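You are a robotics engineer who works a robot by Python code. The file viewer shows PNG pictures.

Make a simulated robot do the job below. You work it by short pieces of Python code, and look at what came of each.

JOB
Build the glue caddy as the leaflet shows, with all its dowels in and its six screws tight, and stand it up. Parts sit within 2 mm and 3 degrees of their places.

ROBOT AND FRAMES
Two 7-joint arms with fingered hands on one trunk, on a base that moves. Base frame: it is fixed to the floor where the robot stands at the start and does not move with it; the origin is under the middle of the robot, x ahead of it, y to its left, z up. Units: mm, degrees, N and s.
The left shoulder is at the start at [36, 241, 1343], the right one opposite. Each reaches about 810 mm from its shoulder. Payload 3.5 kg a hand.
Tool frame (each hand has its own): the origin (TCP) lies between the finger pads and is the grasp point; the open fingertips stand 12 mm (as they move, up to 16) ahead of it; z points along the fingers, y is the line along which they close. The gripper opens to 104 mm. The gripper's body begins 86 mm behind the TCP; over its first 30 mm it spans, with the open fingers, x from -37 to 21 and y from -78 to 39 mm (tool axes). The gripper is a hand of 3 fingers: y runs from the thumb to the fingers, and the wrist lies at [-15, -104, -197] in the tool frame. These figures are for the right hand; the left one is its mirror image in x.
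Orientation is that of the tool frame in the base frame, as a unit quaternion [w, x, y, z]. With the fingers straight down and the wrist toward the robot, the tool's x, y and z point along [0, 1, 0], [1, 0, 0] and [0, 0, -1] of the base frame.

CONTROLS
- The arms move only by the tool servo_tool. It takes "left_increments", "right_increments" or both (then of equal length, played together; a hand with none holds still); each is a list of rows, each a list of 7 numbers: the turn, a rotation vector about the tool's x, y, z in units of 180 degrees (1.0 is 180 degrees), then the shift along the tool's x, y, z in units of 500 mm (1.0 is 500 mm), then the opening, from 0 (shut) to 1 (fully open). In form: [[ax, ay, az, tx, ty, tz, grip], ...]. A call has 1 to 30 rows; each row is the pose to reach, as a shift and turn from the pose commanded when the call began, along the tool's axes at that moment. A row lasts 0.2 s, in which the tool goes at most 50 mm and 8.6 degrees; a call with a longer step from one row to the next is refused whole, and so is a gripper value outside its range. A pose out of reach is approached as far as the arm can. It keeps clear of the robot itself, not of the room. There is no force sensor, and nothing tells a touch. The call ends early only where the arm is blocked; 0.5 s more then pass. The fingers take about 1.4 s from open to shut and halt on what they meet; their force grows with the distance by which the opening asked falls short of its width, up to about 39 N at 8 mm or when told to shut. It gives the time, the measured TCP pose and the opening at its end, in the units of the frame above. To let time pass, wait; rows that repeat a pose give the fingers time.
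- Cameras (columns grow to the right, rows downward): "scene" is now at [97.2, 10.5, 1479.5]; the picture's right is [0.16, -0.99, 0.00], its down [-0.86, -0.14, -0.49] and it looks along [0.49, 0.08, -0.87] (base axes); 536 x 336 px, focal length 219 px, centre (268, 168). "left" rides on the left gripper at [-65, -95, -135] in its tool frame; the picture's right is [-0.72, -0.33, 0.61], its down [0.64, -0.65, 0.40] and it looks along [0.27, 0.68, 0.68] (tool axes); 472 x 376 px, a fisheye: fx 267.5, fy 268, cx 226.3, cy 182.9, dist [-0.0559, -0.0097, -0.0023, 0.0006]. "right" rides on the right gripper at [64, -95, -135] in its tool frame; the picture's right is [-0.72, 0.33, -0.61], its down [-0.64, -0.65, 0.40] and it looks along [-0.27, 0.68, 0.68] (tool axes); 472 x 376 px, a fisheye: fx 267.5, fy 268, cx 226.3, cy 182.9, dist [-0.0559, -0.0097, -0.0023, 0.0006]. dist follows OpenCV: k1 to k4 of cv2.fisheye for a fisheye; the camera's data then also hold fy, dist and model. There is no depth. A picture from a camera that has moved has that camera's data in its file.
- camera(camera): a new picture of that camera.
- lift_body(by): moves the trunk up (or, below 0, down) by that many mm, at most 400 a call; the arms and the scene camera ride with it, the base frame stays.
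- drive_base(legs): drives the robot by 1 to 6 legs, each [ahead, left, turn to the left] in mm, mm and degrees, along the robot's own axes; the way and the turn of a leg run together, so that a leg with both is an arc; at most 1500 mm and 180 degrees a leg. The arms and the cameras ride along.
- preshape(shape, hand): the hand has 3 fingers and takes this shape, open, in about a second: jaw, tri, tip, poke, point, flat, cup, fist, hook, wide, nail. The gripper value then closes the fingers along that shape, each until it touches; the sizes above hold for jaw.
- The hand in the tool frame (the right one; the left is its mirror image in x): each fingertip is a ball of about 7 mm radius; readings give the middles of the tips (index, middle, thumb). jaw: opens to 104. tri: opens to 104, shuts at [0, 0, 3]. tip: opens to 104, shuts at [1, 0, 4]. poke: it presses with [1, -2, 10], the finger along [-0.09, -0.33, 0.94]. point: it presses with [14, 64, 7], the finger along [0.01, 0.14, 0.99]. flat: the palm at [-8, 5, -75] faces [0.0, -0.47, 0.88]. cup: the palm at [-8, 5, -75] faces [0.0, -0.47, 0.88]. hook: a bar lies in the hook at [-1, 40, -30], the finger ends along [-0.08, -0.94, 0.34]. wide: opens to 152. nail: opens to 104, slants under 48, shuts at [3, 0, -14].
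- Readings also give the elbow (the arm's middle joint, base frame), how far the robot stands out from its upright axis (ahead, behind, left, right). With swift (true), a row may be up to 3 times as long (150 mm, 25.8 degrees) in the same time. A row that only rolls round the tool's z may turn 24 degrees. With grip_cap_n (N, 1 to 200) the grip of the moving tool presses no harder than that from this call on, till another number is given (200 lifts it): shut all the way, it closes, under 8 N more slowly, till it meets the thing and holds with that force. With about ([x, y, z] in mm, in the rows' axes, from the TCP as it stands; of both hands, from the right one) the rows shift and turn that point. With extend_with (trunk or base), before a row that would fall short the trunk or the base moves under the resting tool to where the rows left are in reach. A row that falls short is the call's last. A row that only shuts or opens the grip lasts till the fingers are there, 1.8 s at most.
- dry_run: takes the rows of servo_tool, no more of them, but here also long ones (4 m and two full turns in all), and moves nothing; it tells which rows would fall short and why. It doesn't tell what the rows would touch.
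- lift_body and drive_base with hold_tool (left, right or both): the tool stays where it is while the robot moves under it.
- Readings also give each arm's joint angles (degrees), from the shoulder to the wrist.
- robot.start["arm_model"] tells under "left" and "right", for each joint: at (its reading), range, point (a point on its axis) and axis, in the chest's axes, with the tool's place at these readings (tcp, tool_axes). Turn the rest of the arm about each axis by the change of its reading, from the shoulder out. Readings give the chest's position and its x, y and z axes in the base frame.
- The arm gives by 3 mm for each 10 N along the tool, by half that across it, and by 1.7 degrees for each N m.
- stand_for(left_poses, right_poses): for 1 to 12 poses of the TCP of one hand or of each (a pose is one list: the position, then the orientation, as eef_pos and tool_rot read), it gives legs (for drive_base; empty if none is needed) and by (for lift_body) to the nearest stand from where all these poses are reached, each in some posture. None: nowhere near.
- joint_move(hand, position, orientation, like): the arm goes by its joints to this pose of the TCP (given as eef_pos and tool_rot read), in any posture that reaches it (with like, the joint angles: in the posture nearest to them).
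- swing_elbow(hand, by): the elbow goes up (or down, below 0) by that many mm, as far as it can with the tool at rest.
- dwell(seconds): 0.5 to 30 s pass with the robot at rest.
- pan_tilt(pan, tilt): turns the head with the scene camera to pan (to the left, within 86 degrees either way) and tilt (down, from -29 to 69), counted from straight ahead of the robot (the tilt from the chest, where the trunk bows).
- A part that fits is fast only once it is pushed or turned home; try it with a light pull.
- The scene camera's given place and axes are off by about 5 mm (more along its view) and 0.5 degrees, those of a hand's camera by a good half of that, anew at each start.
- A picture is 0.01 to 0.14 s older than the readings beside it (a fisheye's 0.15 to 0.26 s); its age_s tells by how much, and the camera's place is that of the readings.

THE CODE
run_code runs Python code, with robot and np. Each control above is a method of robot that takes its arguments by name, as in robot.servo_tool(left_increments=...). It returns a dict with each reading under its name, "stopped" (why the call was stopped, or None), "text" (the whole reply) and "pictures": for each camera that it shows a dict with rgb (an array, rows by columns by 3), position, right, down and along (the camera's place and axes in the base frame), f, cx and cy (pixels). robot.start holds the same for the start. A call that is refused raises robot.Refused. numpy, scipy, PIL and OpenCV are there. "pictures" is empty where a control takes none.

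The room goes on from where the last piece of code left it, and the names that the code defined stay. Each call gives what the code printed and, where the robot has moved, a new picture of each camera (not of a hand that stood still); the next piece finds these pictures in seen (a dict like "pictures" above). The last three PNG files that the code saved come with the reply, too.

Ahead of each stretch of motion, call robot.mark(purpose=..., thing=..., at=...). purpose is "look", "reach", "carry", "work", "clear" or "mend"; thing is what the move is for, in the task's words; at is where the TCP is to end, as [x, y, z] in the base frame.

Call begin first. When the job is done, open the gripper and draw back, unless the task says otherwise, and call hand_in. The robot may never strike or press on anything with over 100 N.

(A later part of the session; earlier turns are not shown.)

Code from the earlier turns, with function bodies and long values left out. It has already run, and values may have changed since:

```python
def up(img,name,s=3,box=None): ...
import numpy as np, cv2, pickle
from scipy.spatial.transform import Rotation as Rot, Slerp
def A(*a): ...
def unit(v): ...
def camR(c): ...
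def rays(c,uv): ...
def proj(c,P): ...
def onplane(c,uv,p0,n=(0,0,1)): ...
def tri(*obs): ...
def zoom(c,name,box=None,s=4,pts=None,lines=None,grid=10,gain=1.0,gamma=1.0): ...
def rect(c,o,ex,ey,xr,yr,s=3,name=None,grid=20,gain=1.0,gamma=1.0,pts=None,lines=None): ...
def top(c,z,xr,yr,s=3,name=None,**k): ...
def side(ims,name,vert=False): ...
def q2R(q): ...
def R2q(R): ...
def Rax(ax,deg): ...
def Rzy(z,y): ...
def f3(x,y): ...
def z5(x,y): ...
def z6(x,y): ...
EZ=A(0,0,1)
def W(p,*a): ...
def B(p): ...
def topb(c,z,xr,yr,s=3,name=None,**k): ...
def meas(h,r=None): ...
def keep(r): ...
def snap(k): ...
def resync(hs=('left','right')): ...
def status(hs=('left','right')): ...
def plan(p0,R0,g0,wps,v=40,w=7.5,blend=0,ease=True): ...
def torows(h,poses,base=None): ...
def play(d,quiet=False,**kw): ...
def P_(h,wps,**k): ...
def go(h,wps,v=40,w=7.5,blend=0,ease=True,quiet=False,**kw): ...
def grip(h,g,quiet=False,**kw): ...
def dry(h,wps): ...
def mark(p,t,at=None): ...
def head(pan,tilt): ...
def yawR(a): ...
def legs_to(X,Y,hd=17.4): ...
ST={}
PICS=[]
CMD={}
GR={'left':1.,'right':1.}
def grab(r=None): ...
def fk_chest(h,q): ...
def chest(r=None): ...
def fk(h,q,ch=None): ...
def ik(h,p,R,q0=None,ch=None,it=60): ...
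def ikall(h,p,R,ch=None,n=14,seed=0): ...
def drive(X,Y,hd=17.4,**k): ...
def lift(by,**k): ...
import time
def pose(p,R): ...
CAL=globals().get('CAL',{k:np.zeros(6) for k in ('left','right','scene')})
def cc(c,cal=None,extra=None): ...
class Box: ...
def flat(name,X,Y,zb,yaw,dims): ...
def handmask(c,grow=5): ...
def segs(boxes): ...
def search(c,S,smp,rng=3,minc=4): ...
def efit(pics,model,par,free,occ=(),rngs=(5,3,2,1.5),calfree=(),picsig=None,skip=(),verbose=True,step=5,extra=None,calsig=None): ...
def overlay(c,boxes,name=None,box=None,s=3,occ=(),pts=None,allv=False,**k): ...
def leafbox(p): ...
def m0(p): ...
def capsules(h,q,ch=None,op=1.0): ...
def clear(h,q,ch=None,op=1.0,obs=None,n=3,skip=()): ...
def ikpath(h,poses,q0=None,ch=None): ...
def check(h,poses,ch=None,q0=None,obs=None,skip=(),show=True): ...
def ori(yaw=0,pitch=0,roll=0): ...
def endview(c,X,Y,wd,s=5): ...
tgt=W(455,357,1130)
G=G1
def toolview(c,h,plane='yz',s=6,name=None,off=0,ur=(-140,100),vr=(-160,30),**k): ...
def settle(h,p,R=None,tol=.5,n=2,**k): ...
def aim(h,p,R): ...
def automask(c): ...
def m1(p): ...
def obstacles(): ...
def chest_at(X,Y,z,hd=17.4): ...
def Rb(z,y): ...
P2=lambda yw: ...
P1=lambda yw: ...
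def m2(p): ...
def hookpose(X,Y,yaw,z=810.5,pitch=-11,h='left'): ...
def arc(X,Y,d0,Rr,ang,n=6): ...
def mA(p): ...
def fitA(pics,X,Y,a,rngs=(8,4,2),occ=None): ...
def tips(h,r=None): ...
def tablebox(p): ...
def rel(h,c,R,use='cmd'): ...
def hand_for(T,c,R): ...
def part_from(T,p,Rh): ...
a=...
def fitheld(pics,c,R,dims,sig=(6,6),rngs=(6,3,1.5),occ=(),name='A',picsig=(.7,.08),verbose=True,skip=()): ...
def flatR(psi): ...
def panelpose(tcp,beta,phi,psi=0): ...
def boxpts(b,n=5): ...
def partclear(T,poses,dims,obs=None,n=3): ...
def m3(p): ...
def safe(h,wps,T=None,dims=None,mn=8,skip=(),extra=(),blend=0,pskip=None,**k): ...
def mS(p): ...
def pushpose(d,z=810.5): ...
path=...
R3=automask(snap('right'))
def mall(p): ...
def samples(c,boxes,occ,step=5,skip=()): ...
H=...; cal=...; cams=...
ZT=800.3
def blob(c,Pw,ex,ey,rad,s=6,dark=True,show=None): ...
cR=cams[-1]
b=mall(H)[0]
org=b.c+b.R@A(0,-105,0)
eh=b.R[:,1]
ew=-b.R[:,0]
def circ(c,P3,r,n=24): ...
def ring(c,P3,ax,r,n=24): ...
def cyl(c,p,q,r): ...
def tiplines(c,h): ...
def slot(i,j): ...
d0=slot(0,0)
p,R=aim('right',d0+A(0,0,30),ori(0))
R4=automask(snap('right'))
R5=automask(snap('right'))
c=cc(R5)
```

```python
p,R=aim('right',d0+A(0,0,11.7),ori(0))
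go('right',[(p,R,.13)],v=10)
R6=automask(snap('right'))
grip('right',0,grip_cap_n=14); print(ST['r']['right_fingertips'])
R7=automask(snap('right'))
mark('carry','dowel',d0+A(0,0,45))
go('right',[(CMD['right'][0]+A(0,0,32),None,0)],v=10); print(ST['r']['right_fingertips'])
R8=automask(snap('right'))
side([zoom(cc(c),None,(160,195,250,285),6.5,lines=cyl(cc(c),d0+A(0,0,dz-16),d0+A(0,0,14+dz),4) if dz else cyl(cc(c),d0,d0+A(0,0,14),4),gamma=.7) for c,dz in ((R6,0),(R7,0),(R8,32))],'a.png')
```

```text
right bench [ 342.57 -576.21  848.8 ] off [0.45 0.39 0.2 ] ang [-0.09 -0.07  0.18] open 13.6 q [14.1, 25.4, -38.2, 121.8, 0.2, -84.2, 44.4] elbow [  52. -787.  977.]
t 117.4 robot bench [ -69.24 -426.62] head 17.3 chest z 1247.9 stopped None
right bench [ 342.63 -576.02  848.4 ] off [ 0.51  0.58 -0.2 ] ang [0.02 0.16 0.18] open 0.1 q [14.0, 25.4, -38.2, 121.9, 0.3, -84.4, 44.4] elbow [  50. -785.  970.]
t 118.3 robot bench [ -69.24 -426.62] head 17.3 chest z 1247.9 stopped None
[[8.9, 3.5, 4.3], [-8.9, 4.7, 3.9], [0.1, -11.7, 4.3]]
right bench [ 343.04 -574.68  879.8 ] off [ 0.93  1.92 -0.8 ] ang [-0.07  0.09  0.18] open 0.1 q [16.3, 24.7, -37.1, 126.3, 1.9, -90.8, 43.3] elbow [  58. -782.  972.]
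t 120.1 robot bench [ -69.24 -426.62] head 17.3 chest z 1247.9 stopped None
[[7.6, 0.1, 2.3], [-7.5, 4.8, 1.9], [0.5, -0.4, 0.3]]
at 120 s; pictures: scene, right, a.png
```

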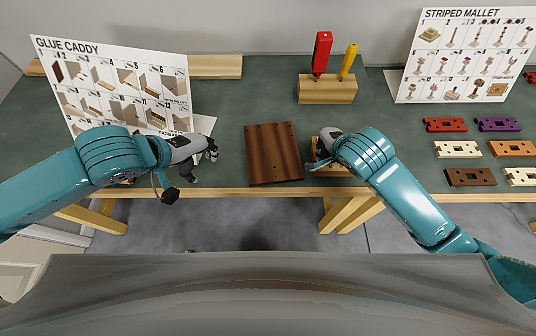

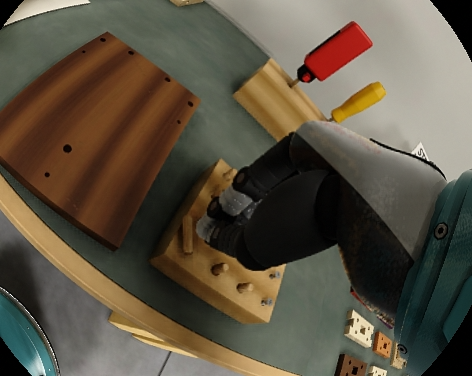

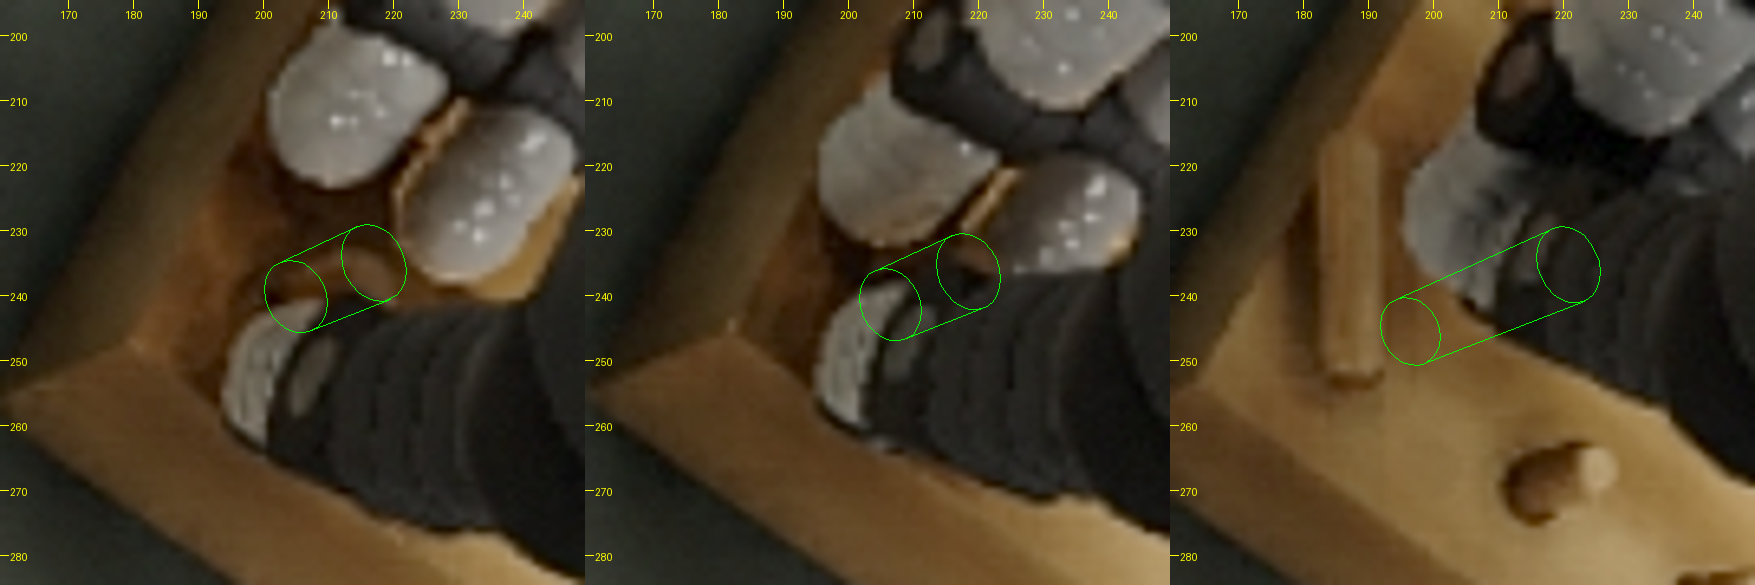

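```python
R9=automask(snap('right')); c=cc(R9)
topb(c,ZT+39,(315,430),(-660,-545),8,'a.png',grid=10,gamma=.7)
side([zoom(cc(k),None,(170,180,260,280),7,lines=tiplines(cc(k),'right'),gamma=.55) for k in (R7,R9)],'b.png')
L28=snap('left'); zoom(L28,'c.png',(270,0,380,70),12,gamma=.8)
```

```text
at 120 s; pictures: a.png, b.png, c.png
```

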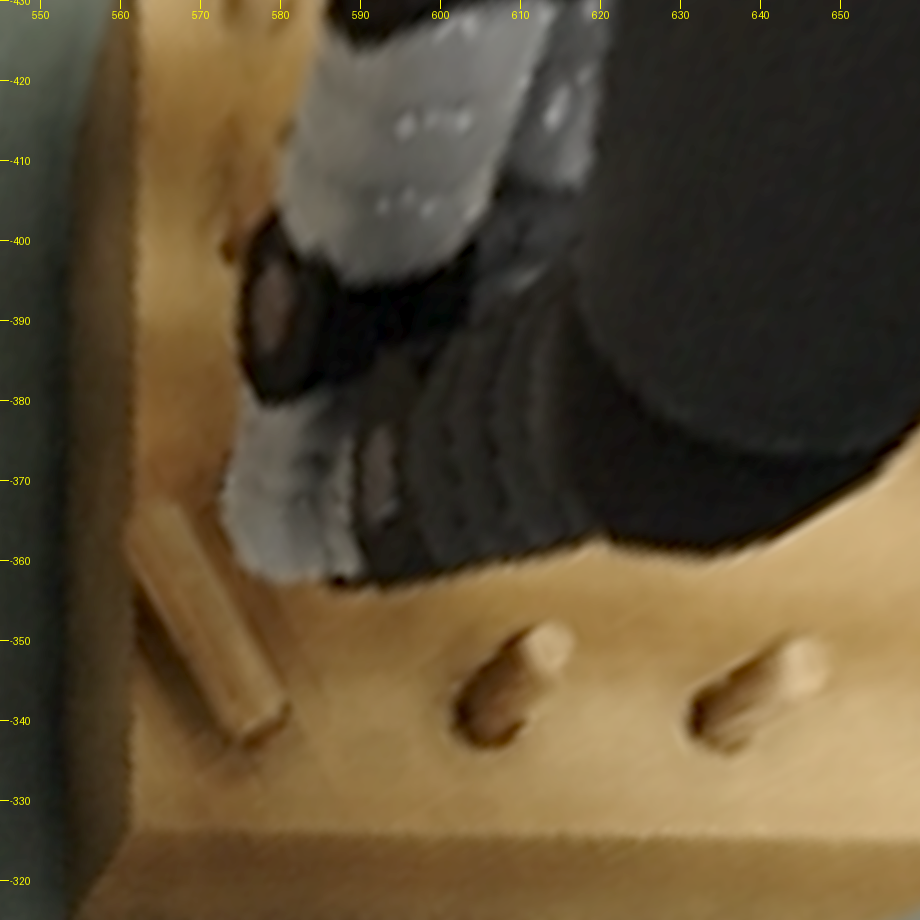

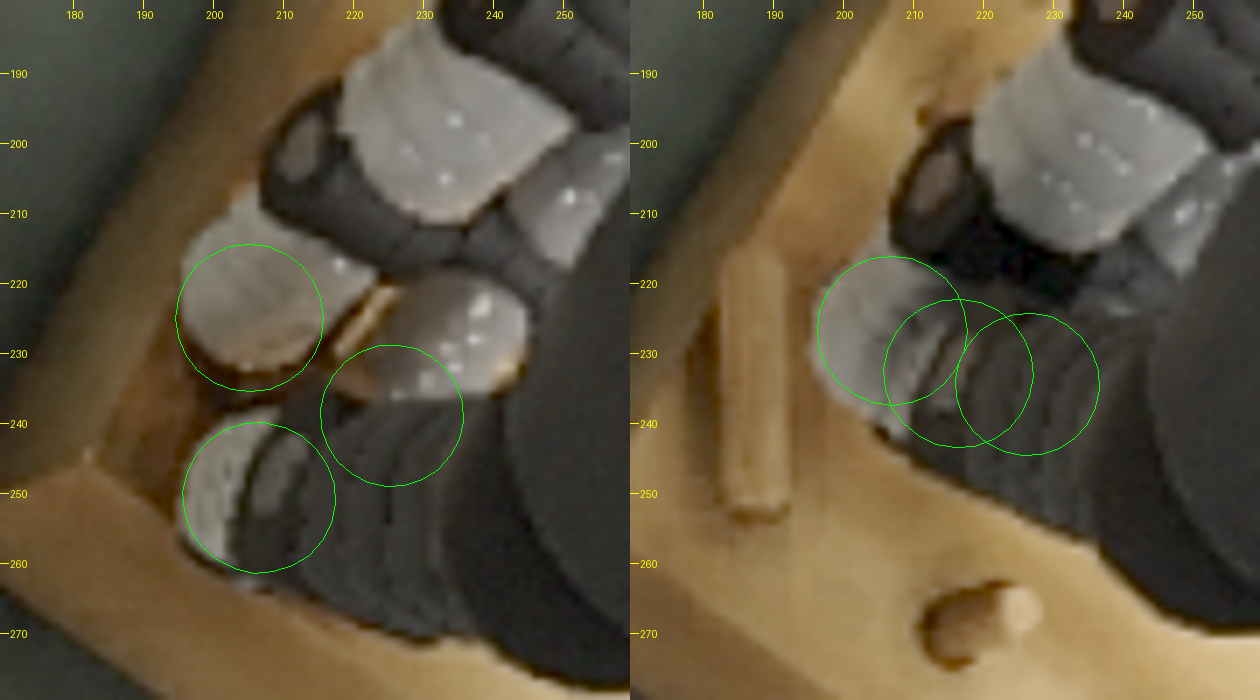

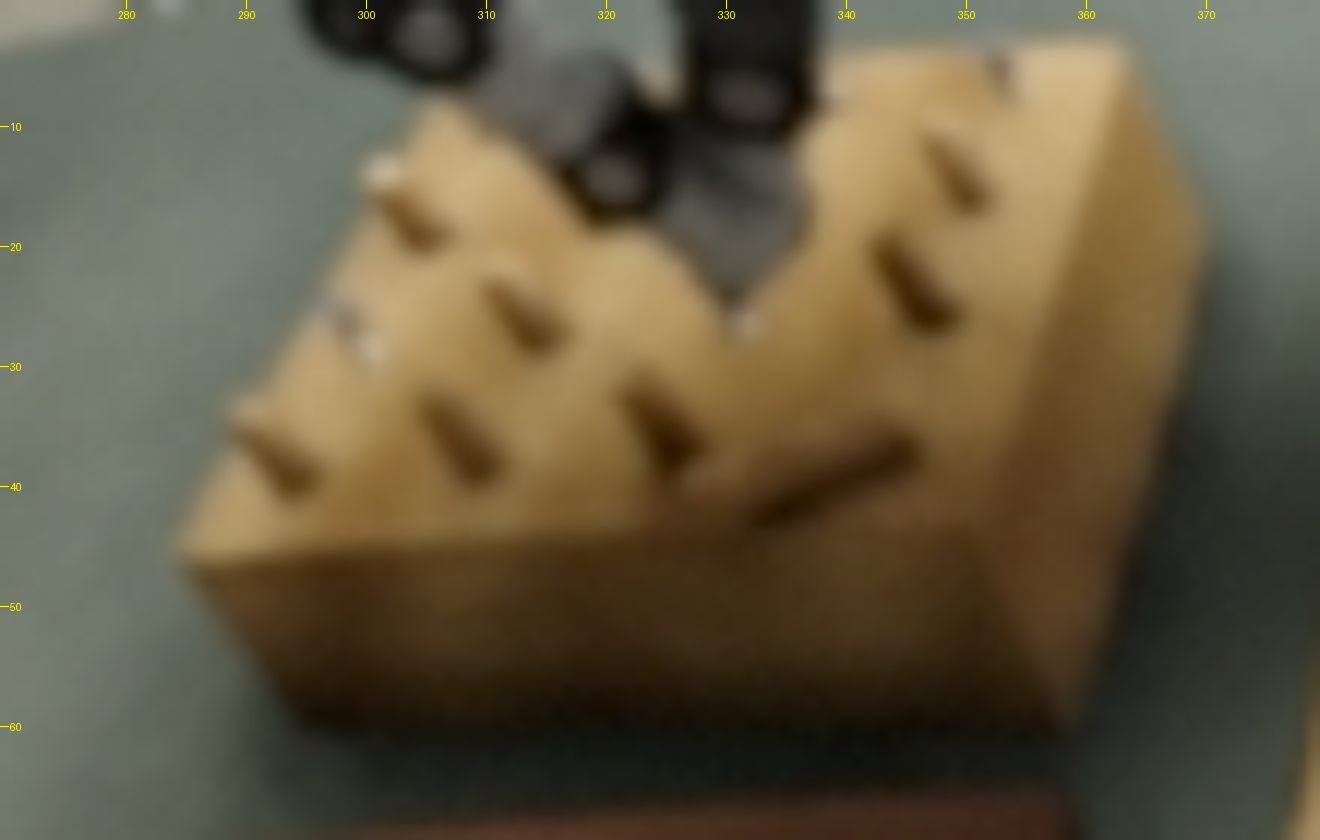

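```python
MOUNT={}
for h in ('left','right'):
    cs=[c for c in PICS if c['name']==h]; seenp=set(); Ps=[];Rs=[]
    for c in cs:
        key=tuple(np.round(c['position'],0))
        if key in seenp: continue
        seenp.add(key); k=cc(c); p=A(c[h+'_eef_pos']); R=q2R(c[h+'_tool_rot']); Ps.append((k['position']-p)@R); Rs.append(R.T@camR(k))
    MOUNT[h]=(np.mean(Ps,0),Rot.from_matrix(Rs).mean().as_matrix()); print(h,MOUNT[h][0],np.std(Ps,0),len(Ps))
def tool_of(k):
    m=MOUNT[k['name']]; R=camR(k)@m[1].T; return k['position']-R@m[0],R
def locate(c,boxes,occ=(),sig=(2,.15),rngs=(4,2,1.2),step=4,verbose=False):
    _,_,cams=efit([c],lambda p:boxes,{'u':0},{'u':1},occ=occ,rngs=rngs,picsig=sig,step=step,verbose=verbose); return cams[0]
STATIC=lambda:[b for b in mall(H) if b.name in('side','block','rack')]
for c in (R3,R5,R6,R7,R9):
    c.pop('use',None); k=locate(c,STATIC()); p,R=tool_of(k)
    print(c['id'],B(p),'reading',B(c['right_eef_pos']),B(np.degrees(Rot.from_matrix(R@q2R(c['right_tool_rot']).T).as_rotvec())))
print(B(CMD['right'][0]))
d1=slot(0,1)
mark('reach','dowel',d1+A(0,0,11))
keep(robot.preshape(shape='tip',hand='right')); GR['right']=.17
go('right',[(d1+A(0,0,29),ori(0),.17)],v=6)
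R10=automask(snap('right')); k=locate(R10,STATIC()); print(B(tool_of(k)[0]),ST['r']['right_fingertips'])
zoom(k,'a.png',(150,160,290,290),8,lines=tiplines(k,'right')+cyl(k,d1,d1+A(0,0,14),4),gamma=.7)
```

```text
left [ -66.65  -94.06 -132.6 ] [0.99 0.76 1.06] 26
right [  63.84  -92.96 -133.92] [1.42 0.81 0.29] 8
53 [ 341.7  -599.3   913.79] reading [ 341.53 -600.93  914.  ] [-0.08  0.02 -0.12]
57 [ 342.85 -577.    864.47] reading [ 342.6  -576.43  864.7 ] [ 0.03 -0.13  0.02]
58 [ 343.22 -576.08  850.23] reading [ 342.57 -576.21  848.8 ] [0.03 0.04 0.04]
59 [ 342.23 -575.86  847.81] reading [ 342.63 -576.02  848.4 ] [-0.03 -0.12  0.06]
61 [ 341.5  -574.2   879.29] reading [ 343.04 -574.68  879.8 ] [ 0.02 -0.18 -0.11]
[ 342.12 -576.6   880.6 ]
right bench [ 341.53 -606.27  862.9 ] off [-0.59  0.71 -1.4 ] ang [-0.    0.   -0.25] open 16.3 q [12.7, 29.4, -33.6, 125.5, 4.5, -84.8, 42.9] elbow [  43. -804.  982.]
t 123.1 robot bench [ -69.24 -426.62] head 17.3 chest z 1247.9 stopped None
[ 341.98 -605.5   861.97] [[1.0, 15.4, 3.7], [-9.1, -4.0, -47.3], [0.4, -16.3, 3.0]]
at 123 s; pictures: scene, right, a.png
```

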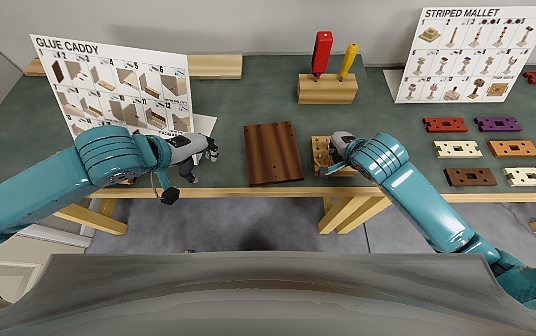

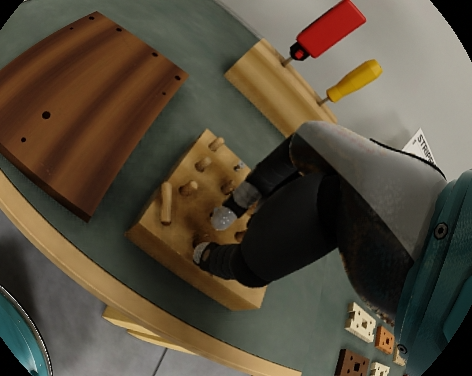

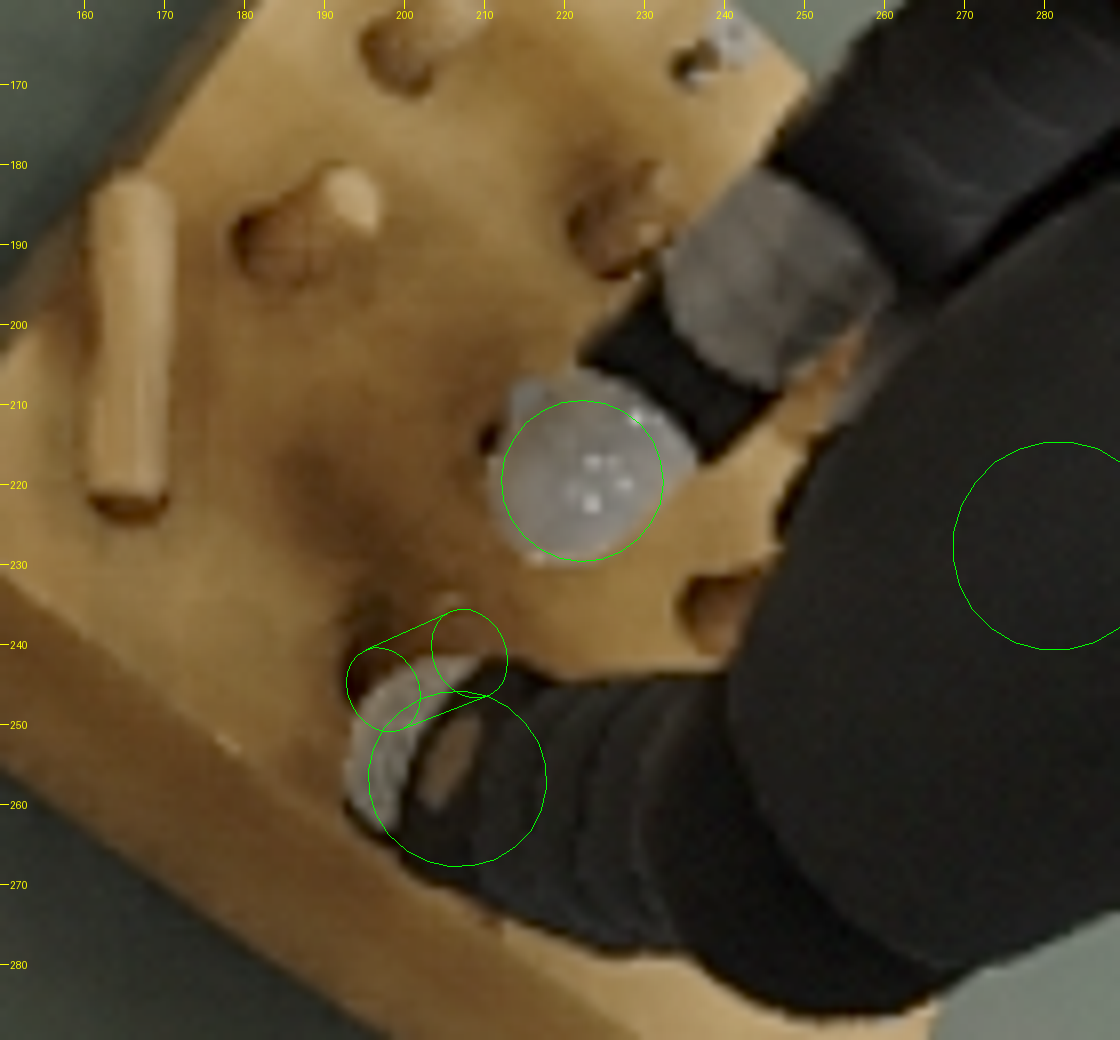

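```python
_snap=snap
def snap(k,wait=.7):
    if ST.get('tsnap')!=ST['r']['t']: time.sleep(wait); ST['tsnap']=ST['r']['t']
    c=_snap(k)
    if k!='scene': automask(c)
    return c
R11=snap('right'); k=locate(R11,STATIC(),verbose=True); print(B(tool_of(k)[0]),B(tool_of(cc(R11))[0]))
ls=[]
for ij in [(0,1),(1,0),(2,0),(3,0),(2,1),(0,2),(1,2)]: ls+=cyl(k,slot(*ij),slot(*ij)+A(0,0,14),4)
side([zoom(k,None,(150,130,270,280),7,lines=ls,gamma=.7),overlay(k,STATIC(),s=2.6,box=(0,0,330,330))],'a.png')
```

```text
u=0.00(1.00)
resid [(64, 310, 0.19)]
[ 342.   -605.49  861.9 ] [ 342.53 -606.75  862.81]
at 123 s; pictures: a.png
```

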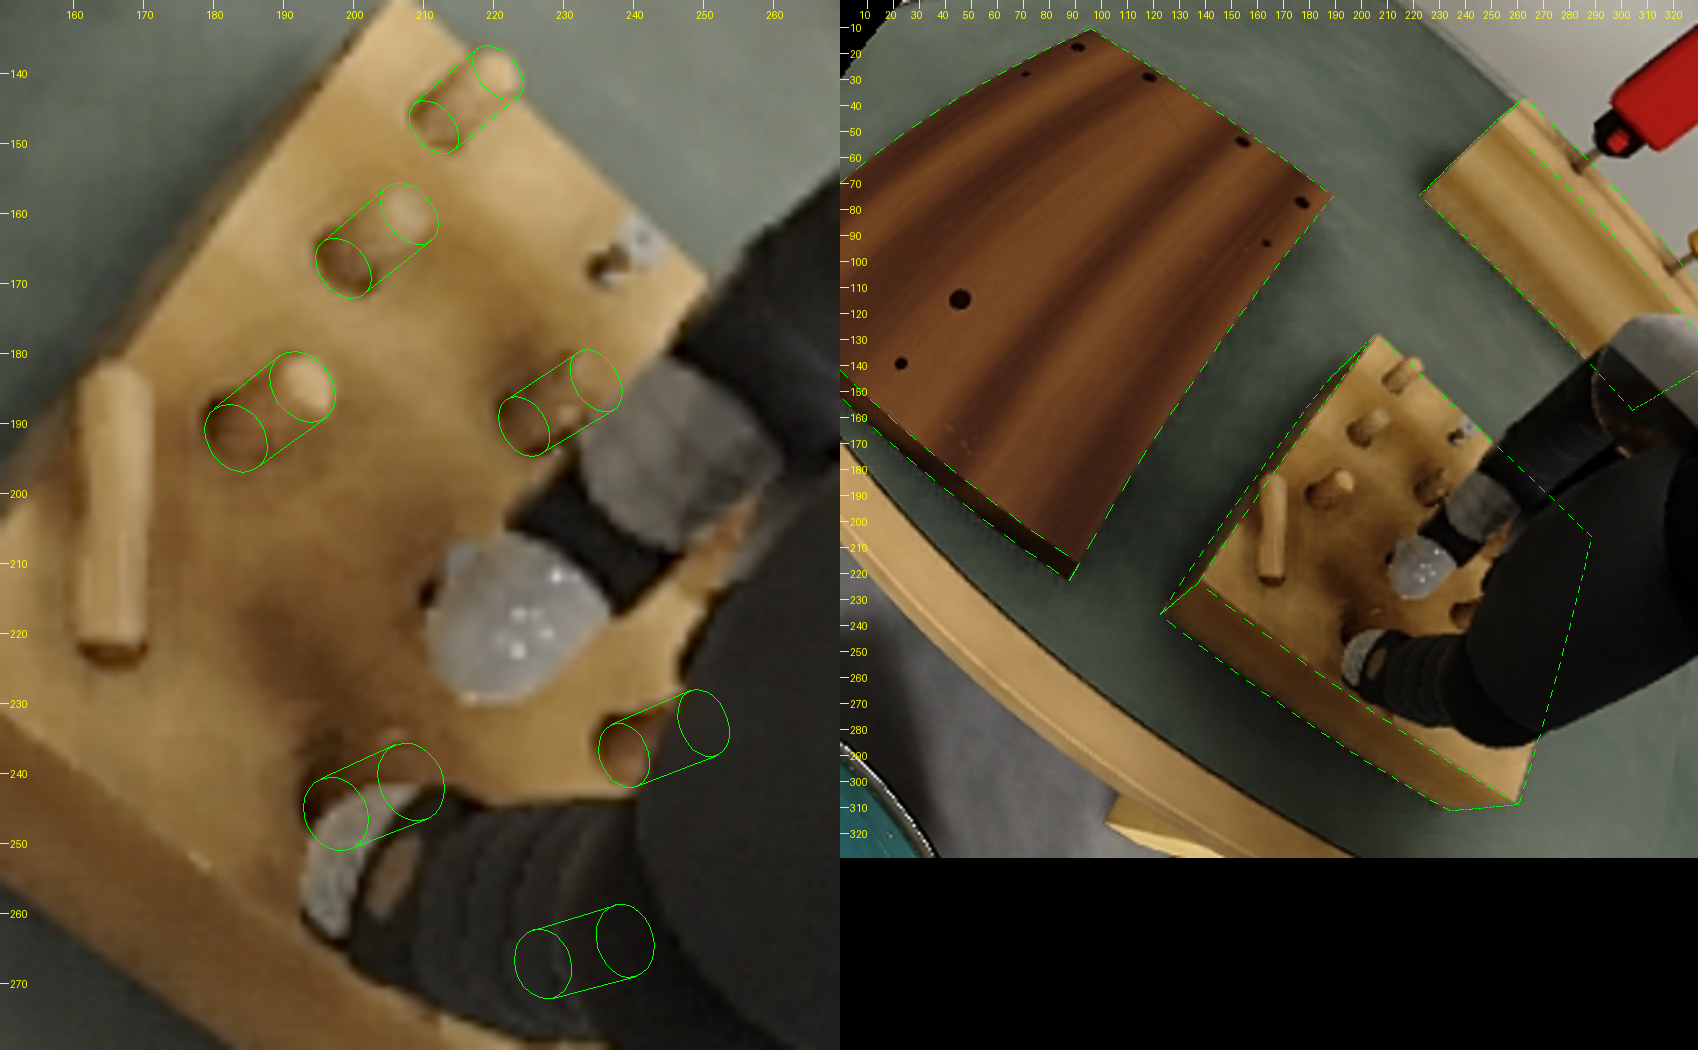

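```python
p=CMD['right'][0]+W(0,-1.6,-15)
go('right',[(p,None,.17)],v=10)
R12=snap('right')
grip('right',0,grip_cap_n=12); print(ST['r']['right_fingertips'])
R13=snap('right')
mark('carry','dowel',d1+A(0,0,45))
go('right',[(CMD['right'][0]+A(0,0,10),None,0)],v=6); print(ST['r']['right_fingertips'])
R14=snap('right')
ims=[]
for c,dz in ((R12,0),(R13,0),(R14,10)):
    k=locate(c,STATIC()); print(B(tool_of(k)[0])); ims.append(zoom(k,None,(165,195,255,285),6.5,lines=cyl(k,d1,d1+A(0,0,14+dz),4),gamma=.55))
side(ims,'a.png')
```

```text
right bench [ 341.54 -608.58  847.9 ] off [-0.58 -0.   -1.4 ] ang [-0.    0.   -0.25] open 17.7 q [11.2, 29.7, -33.8, 123.7, 3.6, -81.8, 43.2] elbow [  34. -806.  981.]
t 124.0 robot bench [ -69.24 -426.62] head 17.3 chest z 1247.9 stopped None
right bench [ 340.34 -609.05  847.6 ] off [-1.78 -0.47 -1.7 ] ang [-0.09 -0.07 -0.25] open 7.2 q [11.2, 29.8, -33.8, 123.7, 3.6, -81.7, 43.2] elbow [  34. -806.  981.]
t 125.5 robot bench [ -69.24 -426.62] head 17.3 chest z 1247.9 stopped None
[[1.2, 7.6, 3.6], [-9.0, -4.4, -52.5], [-0.3, -9.5, 1.7]]
right bench [ 341.09 -608.34  859.3 ] off [-1.03  0.24  0.  ] ang [-0.    0.   -0.15] open 7.1 q [12.1, 29.6, -33.4, 125.2, 4.4, -84.0, 42.8] elbow [  39. -805.  982.]
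t 127.2 robot bench [ -69.24 -426.62] head 17.3 chest z 1247.9 stopped None
[[1.5, 7.5, 3.8], [-9.0, -3.0, -57.5], [-0.3, -9.5, 1.7]]
[ 341.37 -608.53  847.41]
[ 341.28 -608.53  846.54]
[ 341.17 -607.63  857.97]
at 128 s; pictures: scene, right, a.png
```

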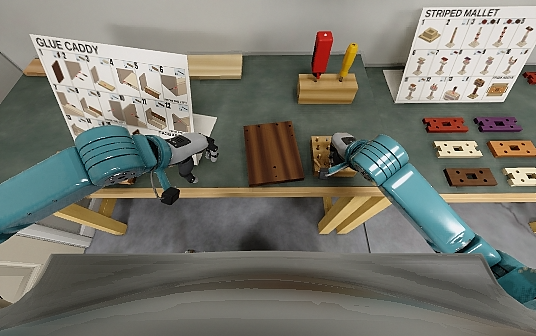

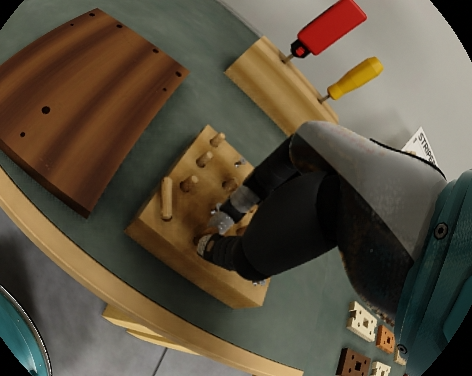

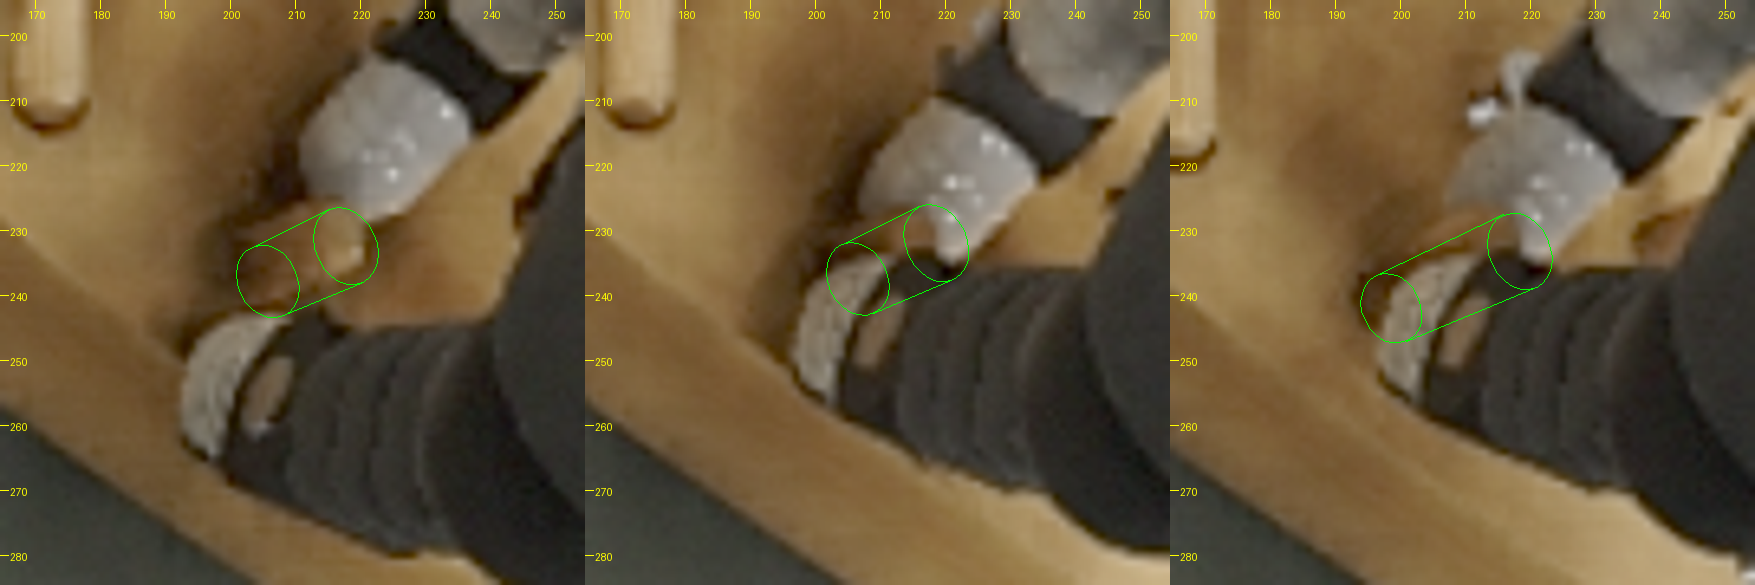

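```python
HOLES={'bR':(9,-30),'bL':(9,30),'rR':(20,-71),'rL':(20,71),'hd':(165,0),'sR':(58,-71),'sL':(58,71),'sH':(195,0)}
org=org+eh*.8
def hole(n,z=0): return org+eh*HOLES[n][0]+ew*HOLES[n][1]+A(0,0,z)
p0=CMD['right'][0]
go('right',[(p0+A(0,0,24),None,0)],v=10); R15=snap('right')
assert ST['r']['right_opening']>5
tgt=hole('bR',38); mark('carry','dowel',hole('bR',14))
path=[(p0+W(30,35,36),None,0),(tgt+A(0,0,8),None,0),(tgt+A(0,0,1.5),None,0)]
safe('right',path,blend=15)
go('right',path,blend=15,v=35); print(ST['r']['right_fingertips'])
R16=snap('right'); L29=snap('left')
k=locate(R16,STATIC()); p,R=tool_of(k); print(B(p),B(hole('bR')))
a=p+R@A(.7,-.5,-2); kl=locate(L29,STATIC())
side([zoom(k,None,(155,195,255,285),8,lines=cyl(k,a,a+R[:,2]*30,4)+[ring(k,hole('bR'),EZ,4)],gamma=.6),zoom(kl,None,(190,70,270,160),8,lines=cyl(kl,a,a+R[:,2]*30,4)+[ring(kl,hole('bR'),EZ,4)],gamma=.7)],'a.png')
```

```text
right bench [ 341.96 -609.24  883.2 ] off [-0.16 -0.66 -0.1 ] ang [-0.    0.   -0.25] open 0.2 q [14.1, 29.4, -32.4, 128.1, 6.2, -88.6, 42.1] elbow [  50. -807.  983.]
t 129.7 robot bench [ -69.24 -426.62] head 17.3 chest z 1247.9 stopped None
Traceback (most recent call last):
  File "code62", line 7, in <module>
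    assert ST['r']['right_opening']>5
           ^^^^^^^^^^^^^^^^^^^^^^^^^^
AssertionError
at 130 s; pictures: scene, right
```

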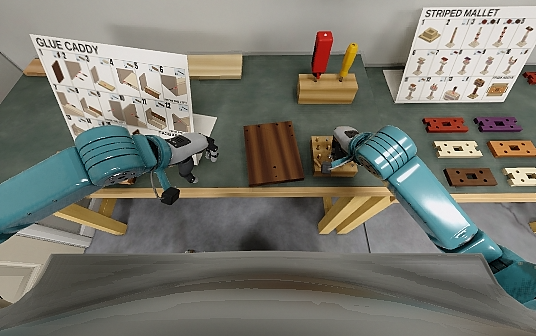

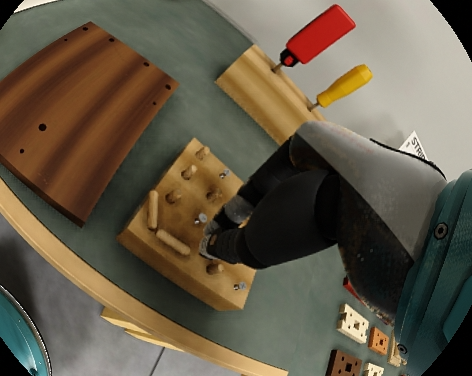

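```python
L29=snap('left'); R16=snap('right'); S22=snap('scene'); print(ST['r']['right_fingertips'])
kw=dict(ur=(-40,50),vr=(-45,25),grid=10,gamma=.6)
side([toolview(L29,'right',s=8,**kw),toolview(R16,'right',s=8,**kw)],'a.png')
side([toolview(R12,'right',s=8,**kw),toolview(R13,'right',s=8,**kw)],'b.png')
k=locate(R16,STATIC()); topb(k,ZT+39,(315,430),(-660,-545),7,'c.png',grid=10,gamma=.7)
```

```text
[[1.8, 4.0, 4.7], [-9.7, -3.5, -51.7], [-0.1, -6.8, 2.9]]
at 130 s; pictures: a.png, b.png, c.png
```

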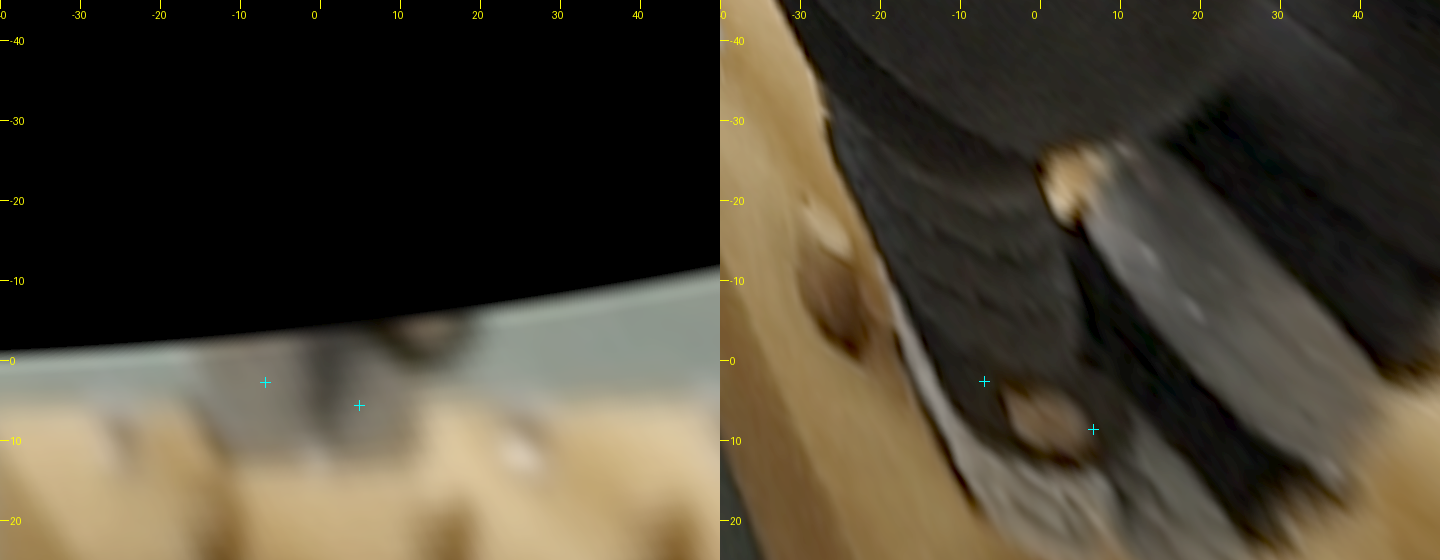

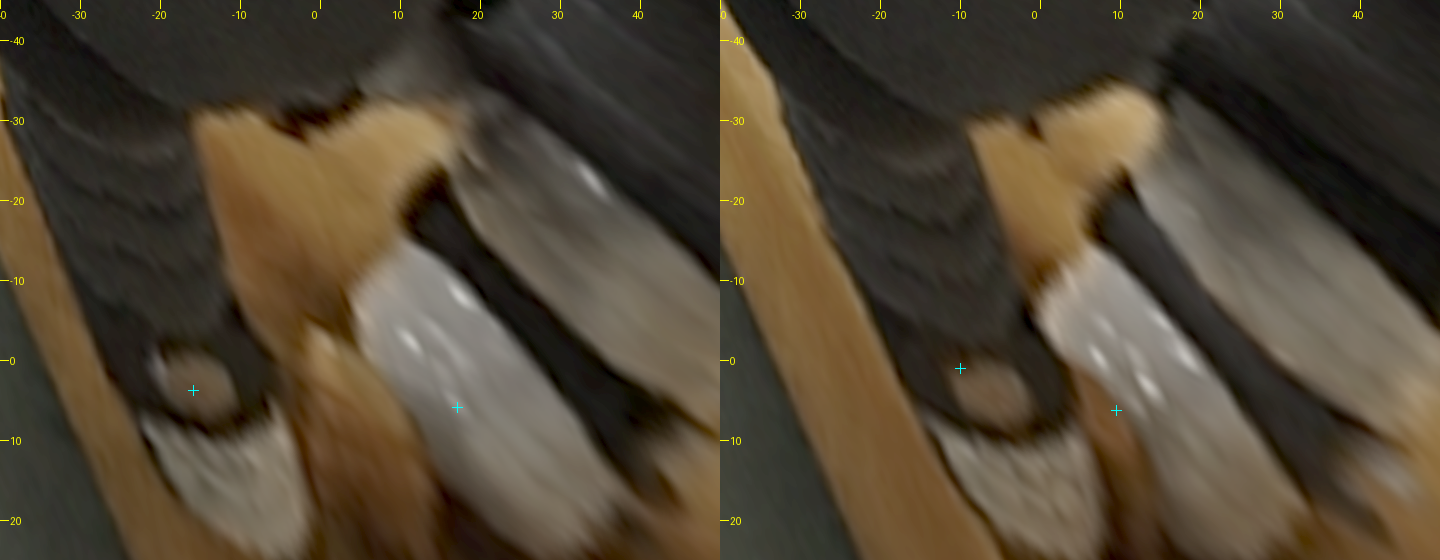

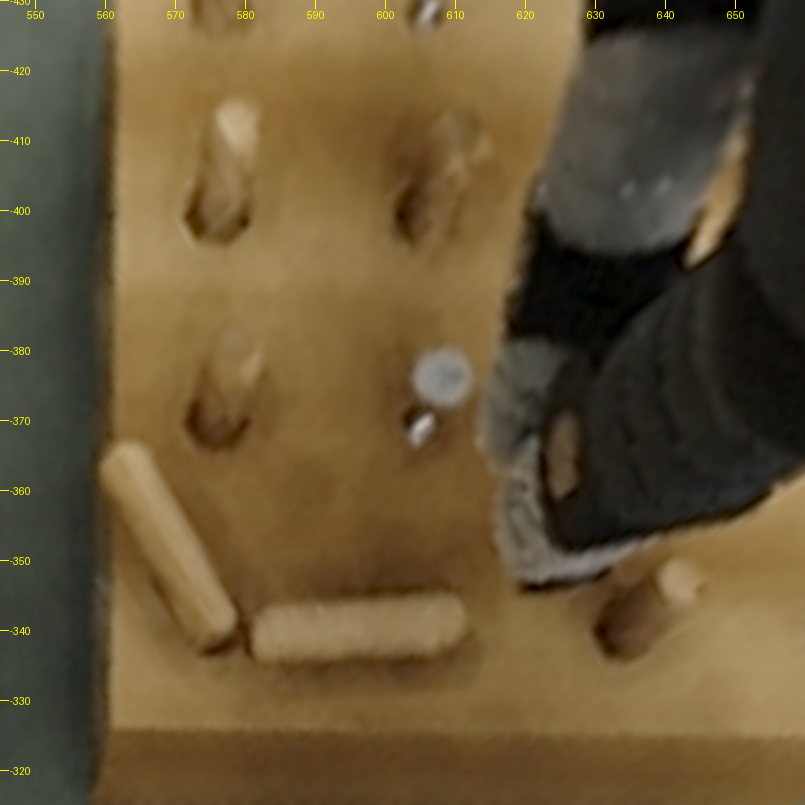

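```python
d2=slot(2,0)
mark('reach','dowel',d2+A(0,0,10))
keep(robot.preshape(shape='nail',hand='right')); GR['right']=.18; print(ST['r']['right_fingertips'])
go('right',[(d2+W(0,-3,34),ori(0),.18)],v=16)
keep(robot.dwell(seconds=.5)); print(ST['r']['right_fingertips'],ST['r']['right_opening'])
R17=snap('right'); L30=snap('left'); k=locate(R17,STATIC()); print(B(tool_of(k)[0]))
side([zoom(k,None,(170,170,280,280),8,lines=tiplines(k,'right')+cyl(k,d2,d2+A(0,0,14),4),gamma=.55),toolview(L30,'right',s=10,ur=(-40,50),vr=(-45,35),grid=10,gamma=.6)],'a.png')
```

```text
[[0.0, 54.2, 2.6], [-8.5, -3.8, -48.2], [0.9, -56.5, 3.1]]
right bench [ 402.46 -581.04  868.4 ] off [ 0.34 -1.06 -0.9 ] ang [ 0.    0.   -0.25] open 22.2 q [23.7, 22.4, -35.9, 113.2, 5.9, -84.9, 40.6] elbow [  94. -770.  982.]
t 133.0 robot bench [ -69.24 -426.62] head 17.3 chest z 1247.5 stopped None
[[2.3, 15.6, -14.3], [-8.7, -3.9, -47.8], [3.5, -17.8, -14.3]] 18.6
[ 401.03 -579.93  868.61]
at 134 s; pictures: scene, right, a.png
```

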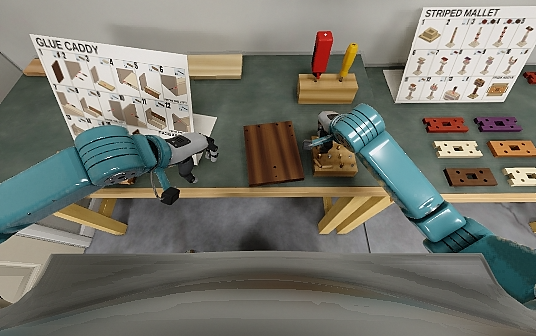

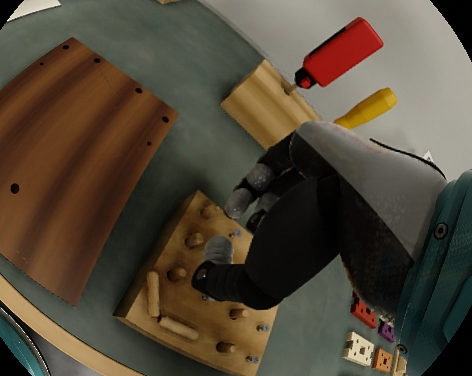

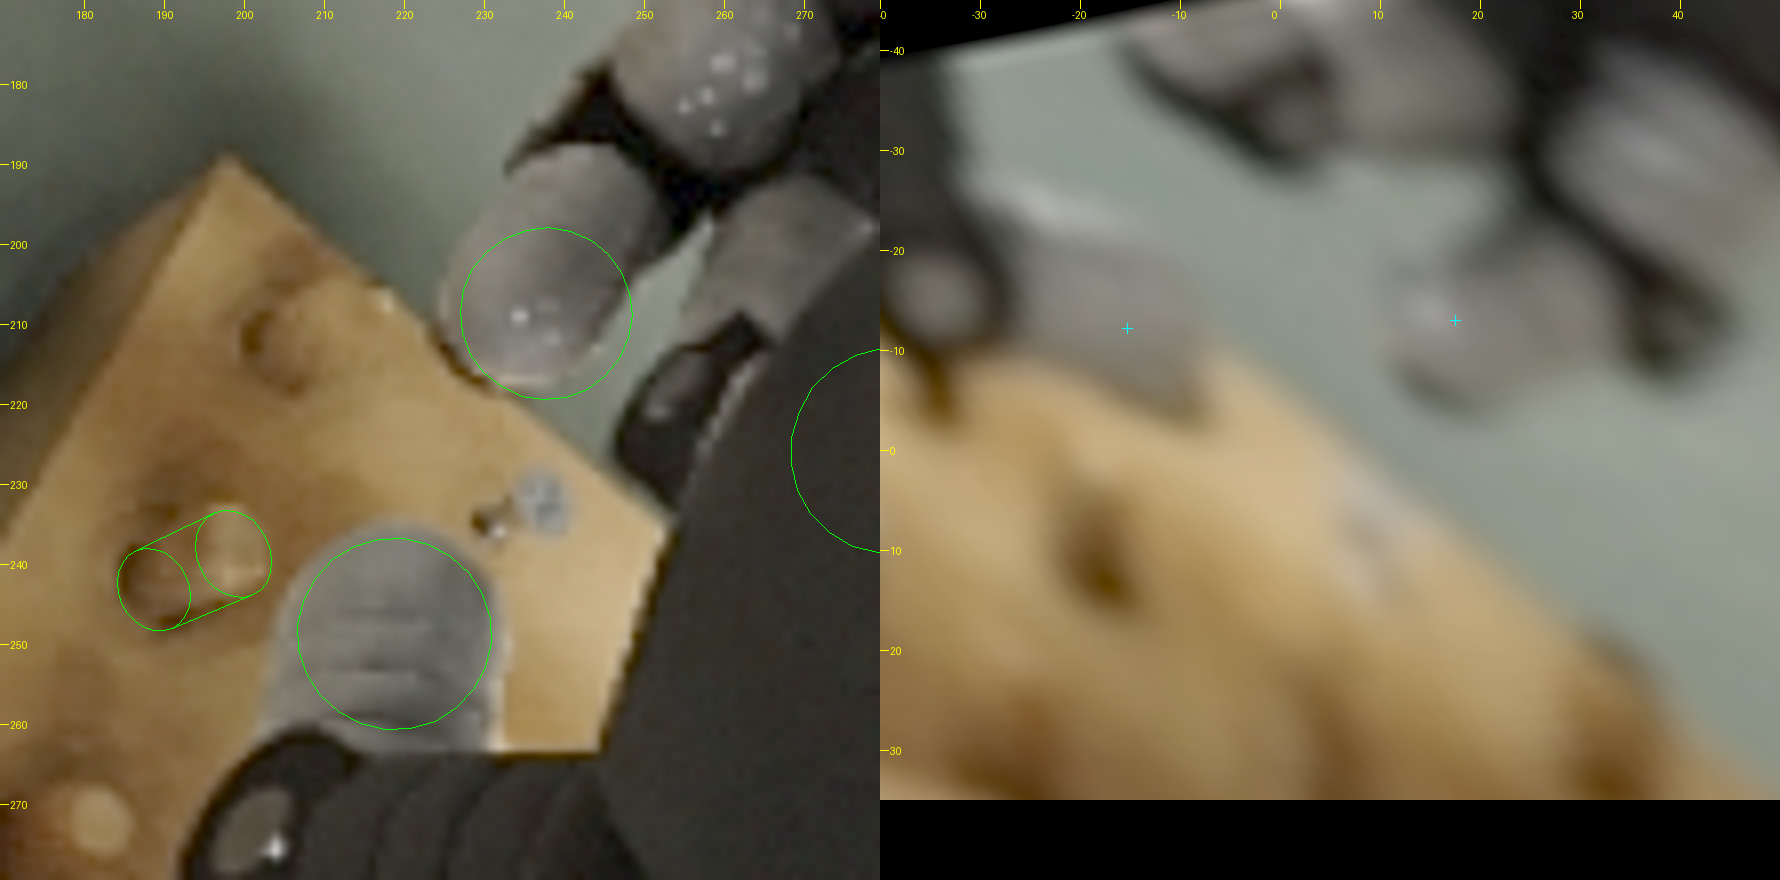

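```python
CT={'right':A(.7,-.6,3.0),'left':A(-.7,-.6,3.0)}
def lean(phi,al): return ori(phi)@Rax((0,1,0),-al)
def pinch(Pw,R,h='right'): return Pw-R@CT[h]
OFF={'right':W(-.3,.2,-1.2),'left':A(0,0,0)}      # true minus commanded
Rd=lean(80,40); d3=slot(3,0)
pg=pinch(d3+A(0,0,8.2),Rd)
path=[(pg+W(-6,-4,45),Rd,.16),(pg+A(0,0,20)-OFF['right'],Rd,.16)]
safe('right',path+[(pg,Rd,.16)],mn=5,skip=('block',))
mark('reach','dowel',pg)
keep(robot.preshape(shape='tip',hand='right')); GR['right']=.16
go('right',path,blend=8)
R18=snap('right'); k=locate(R18,STATIC(),verbose=True); p,R=tool_of(k); print(B(p-CMD['right'][0]),ST['r']['right_fingertips'])
L31=snap('left')
side([zoom(k,None,(130,170,280,290),7,lines=tiplines(k,'right')+cyl(k,d3,d3+A(0,0,14),4),gamma=.6),overlay(k,STATIC(),s=2)],'a.png')
```

```text
arm [(48, 'thumb', 'table'), (52, 'fing', 'table'), (80, 'palm', 'table')] ik 0.1
right bench [ 432.01 -578.04  866.9 ] off [ 0.86 -1.69 -0.55] ang [-0.12  0.07 -0.  ] open 17.5 q [39.8, 46.5, -62.7, 109.3, 30.6, -36.5, -28.3] elbow [ 122. -872. 1068.]
t 137.9 robot bench [ -69.24 -426.62] head 17.3 chest z 1247.5 stopped None
u=0.00(1.00)
resid [(74, 328, 0.22)]
[ 1.04 -1.15  0.9 ] [[0.9, 16.0, 4.8], [-8.7, -3.9, -47.8], [0.1, -14.8, 3.4]]
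at 138 s; pictures: scene, right, a.png
```

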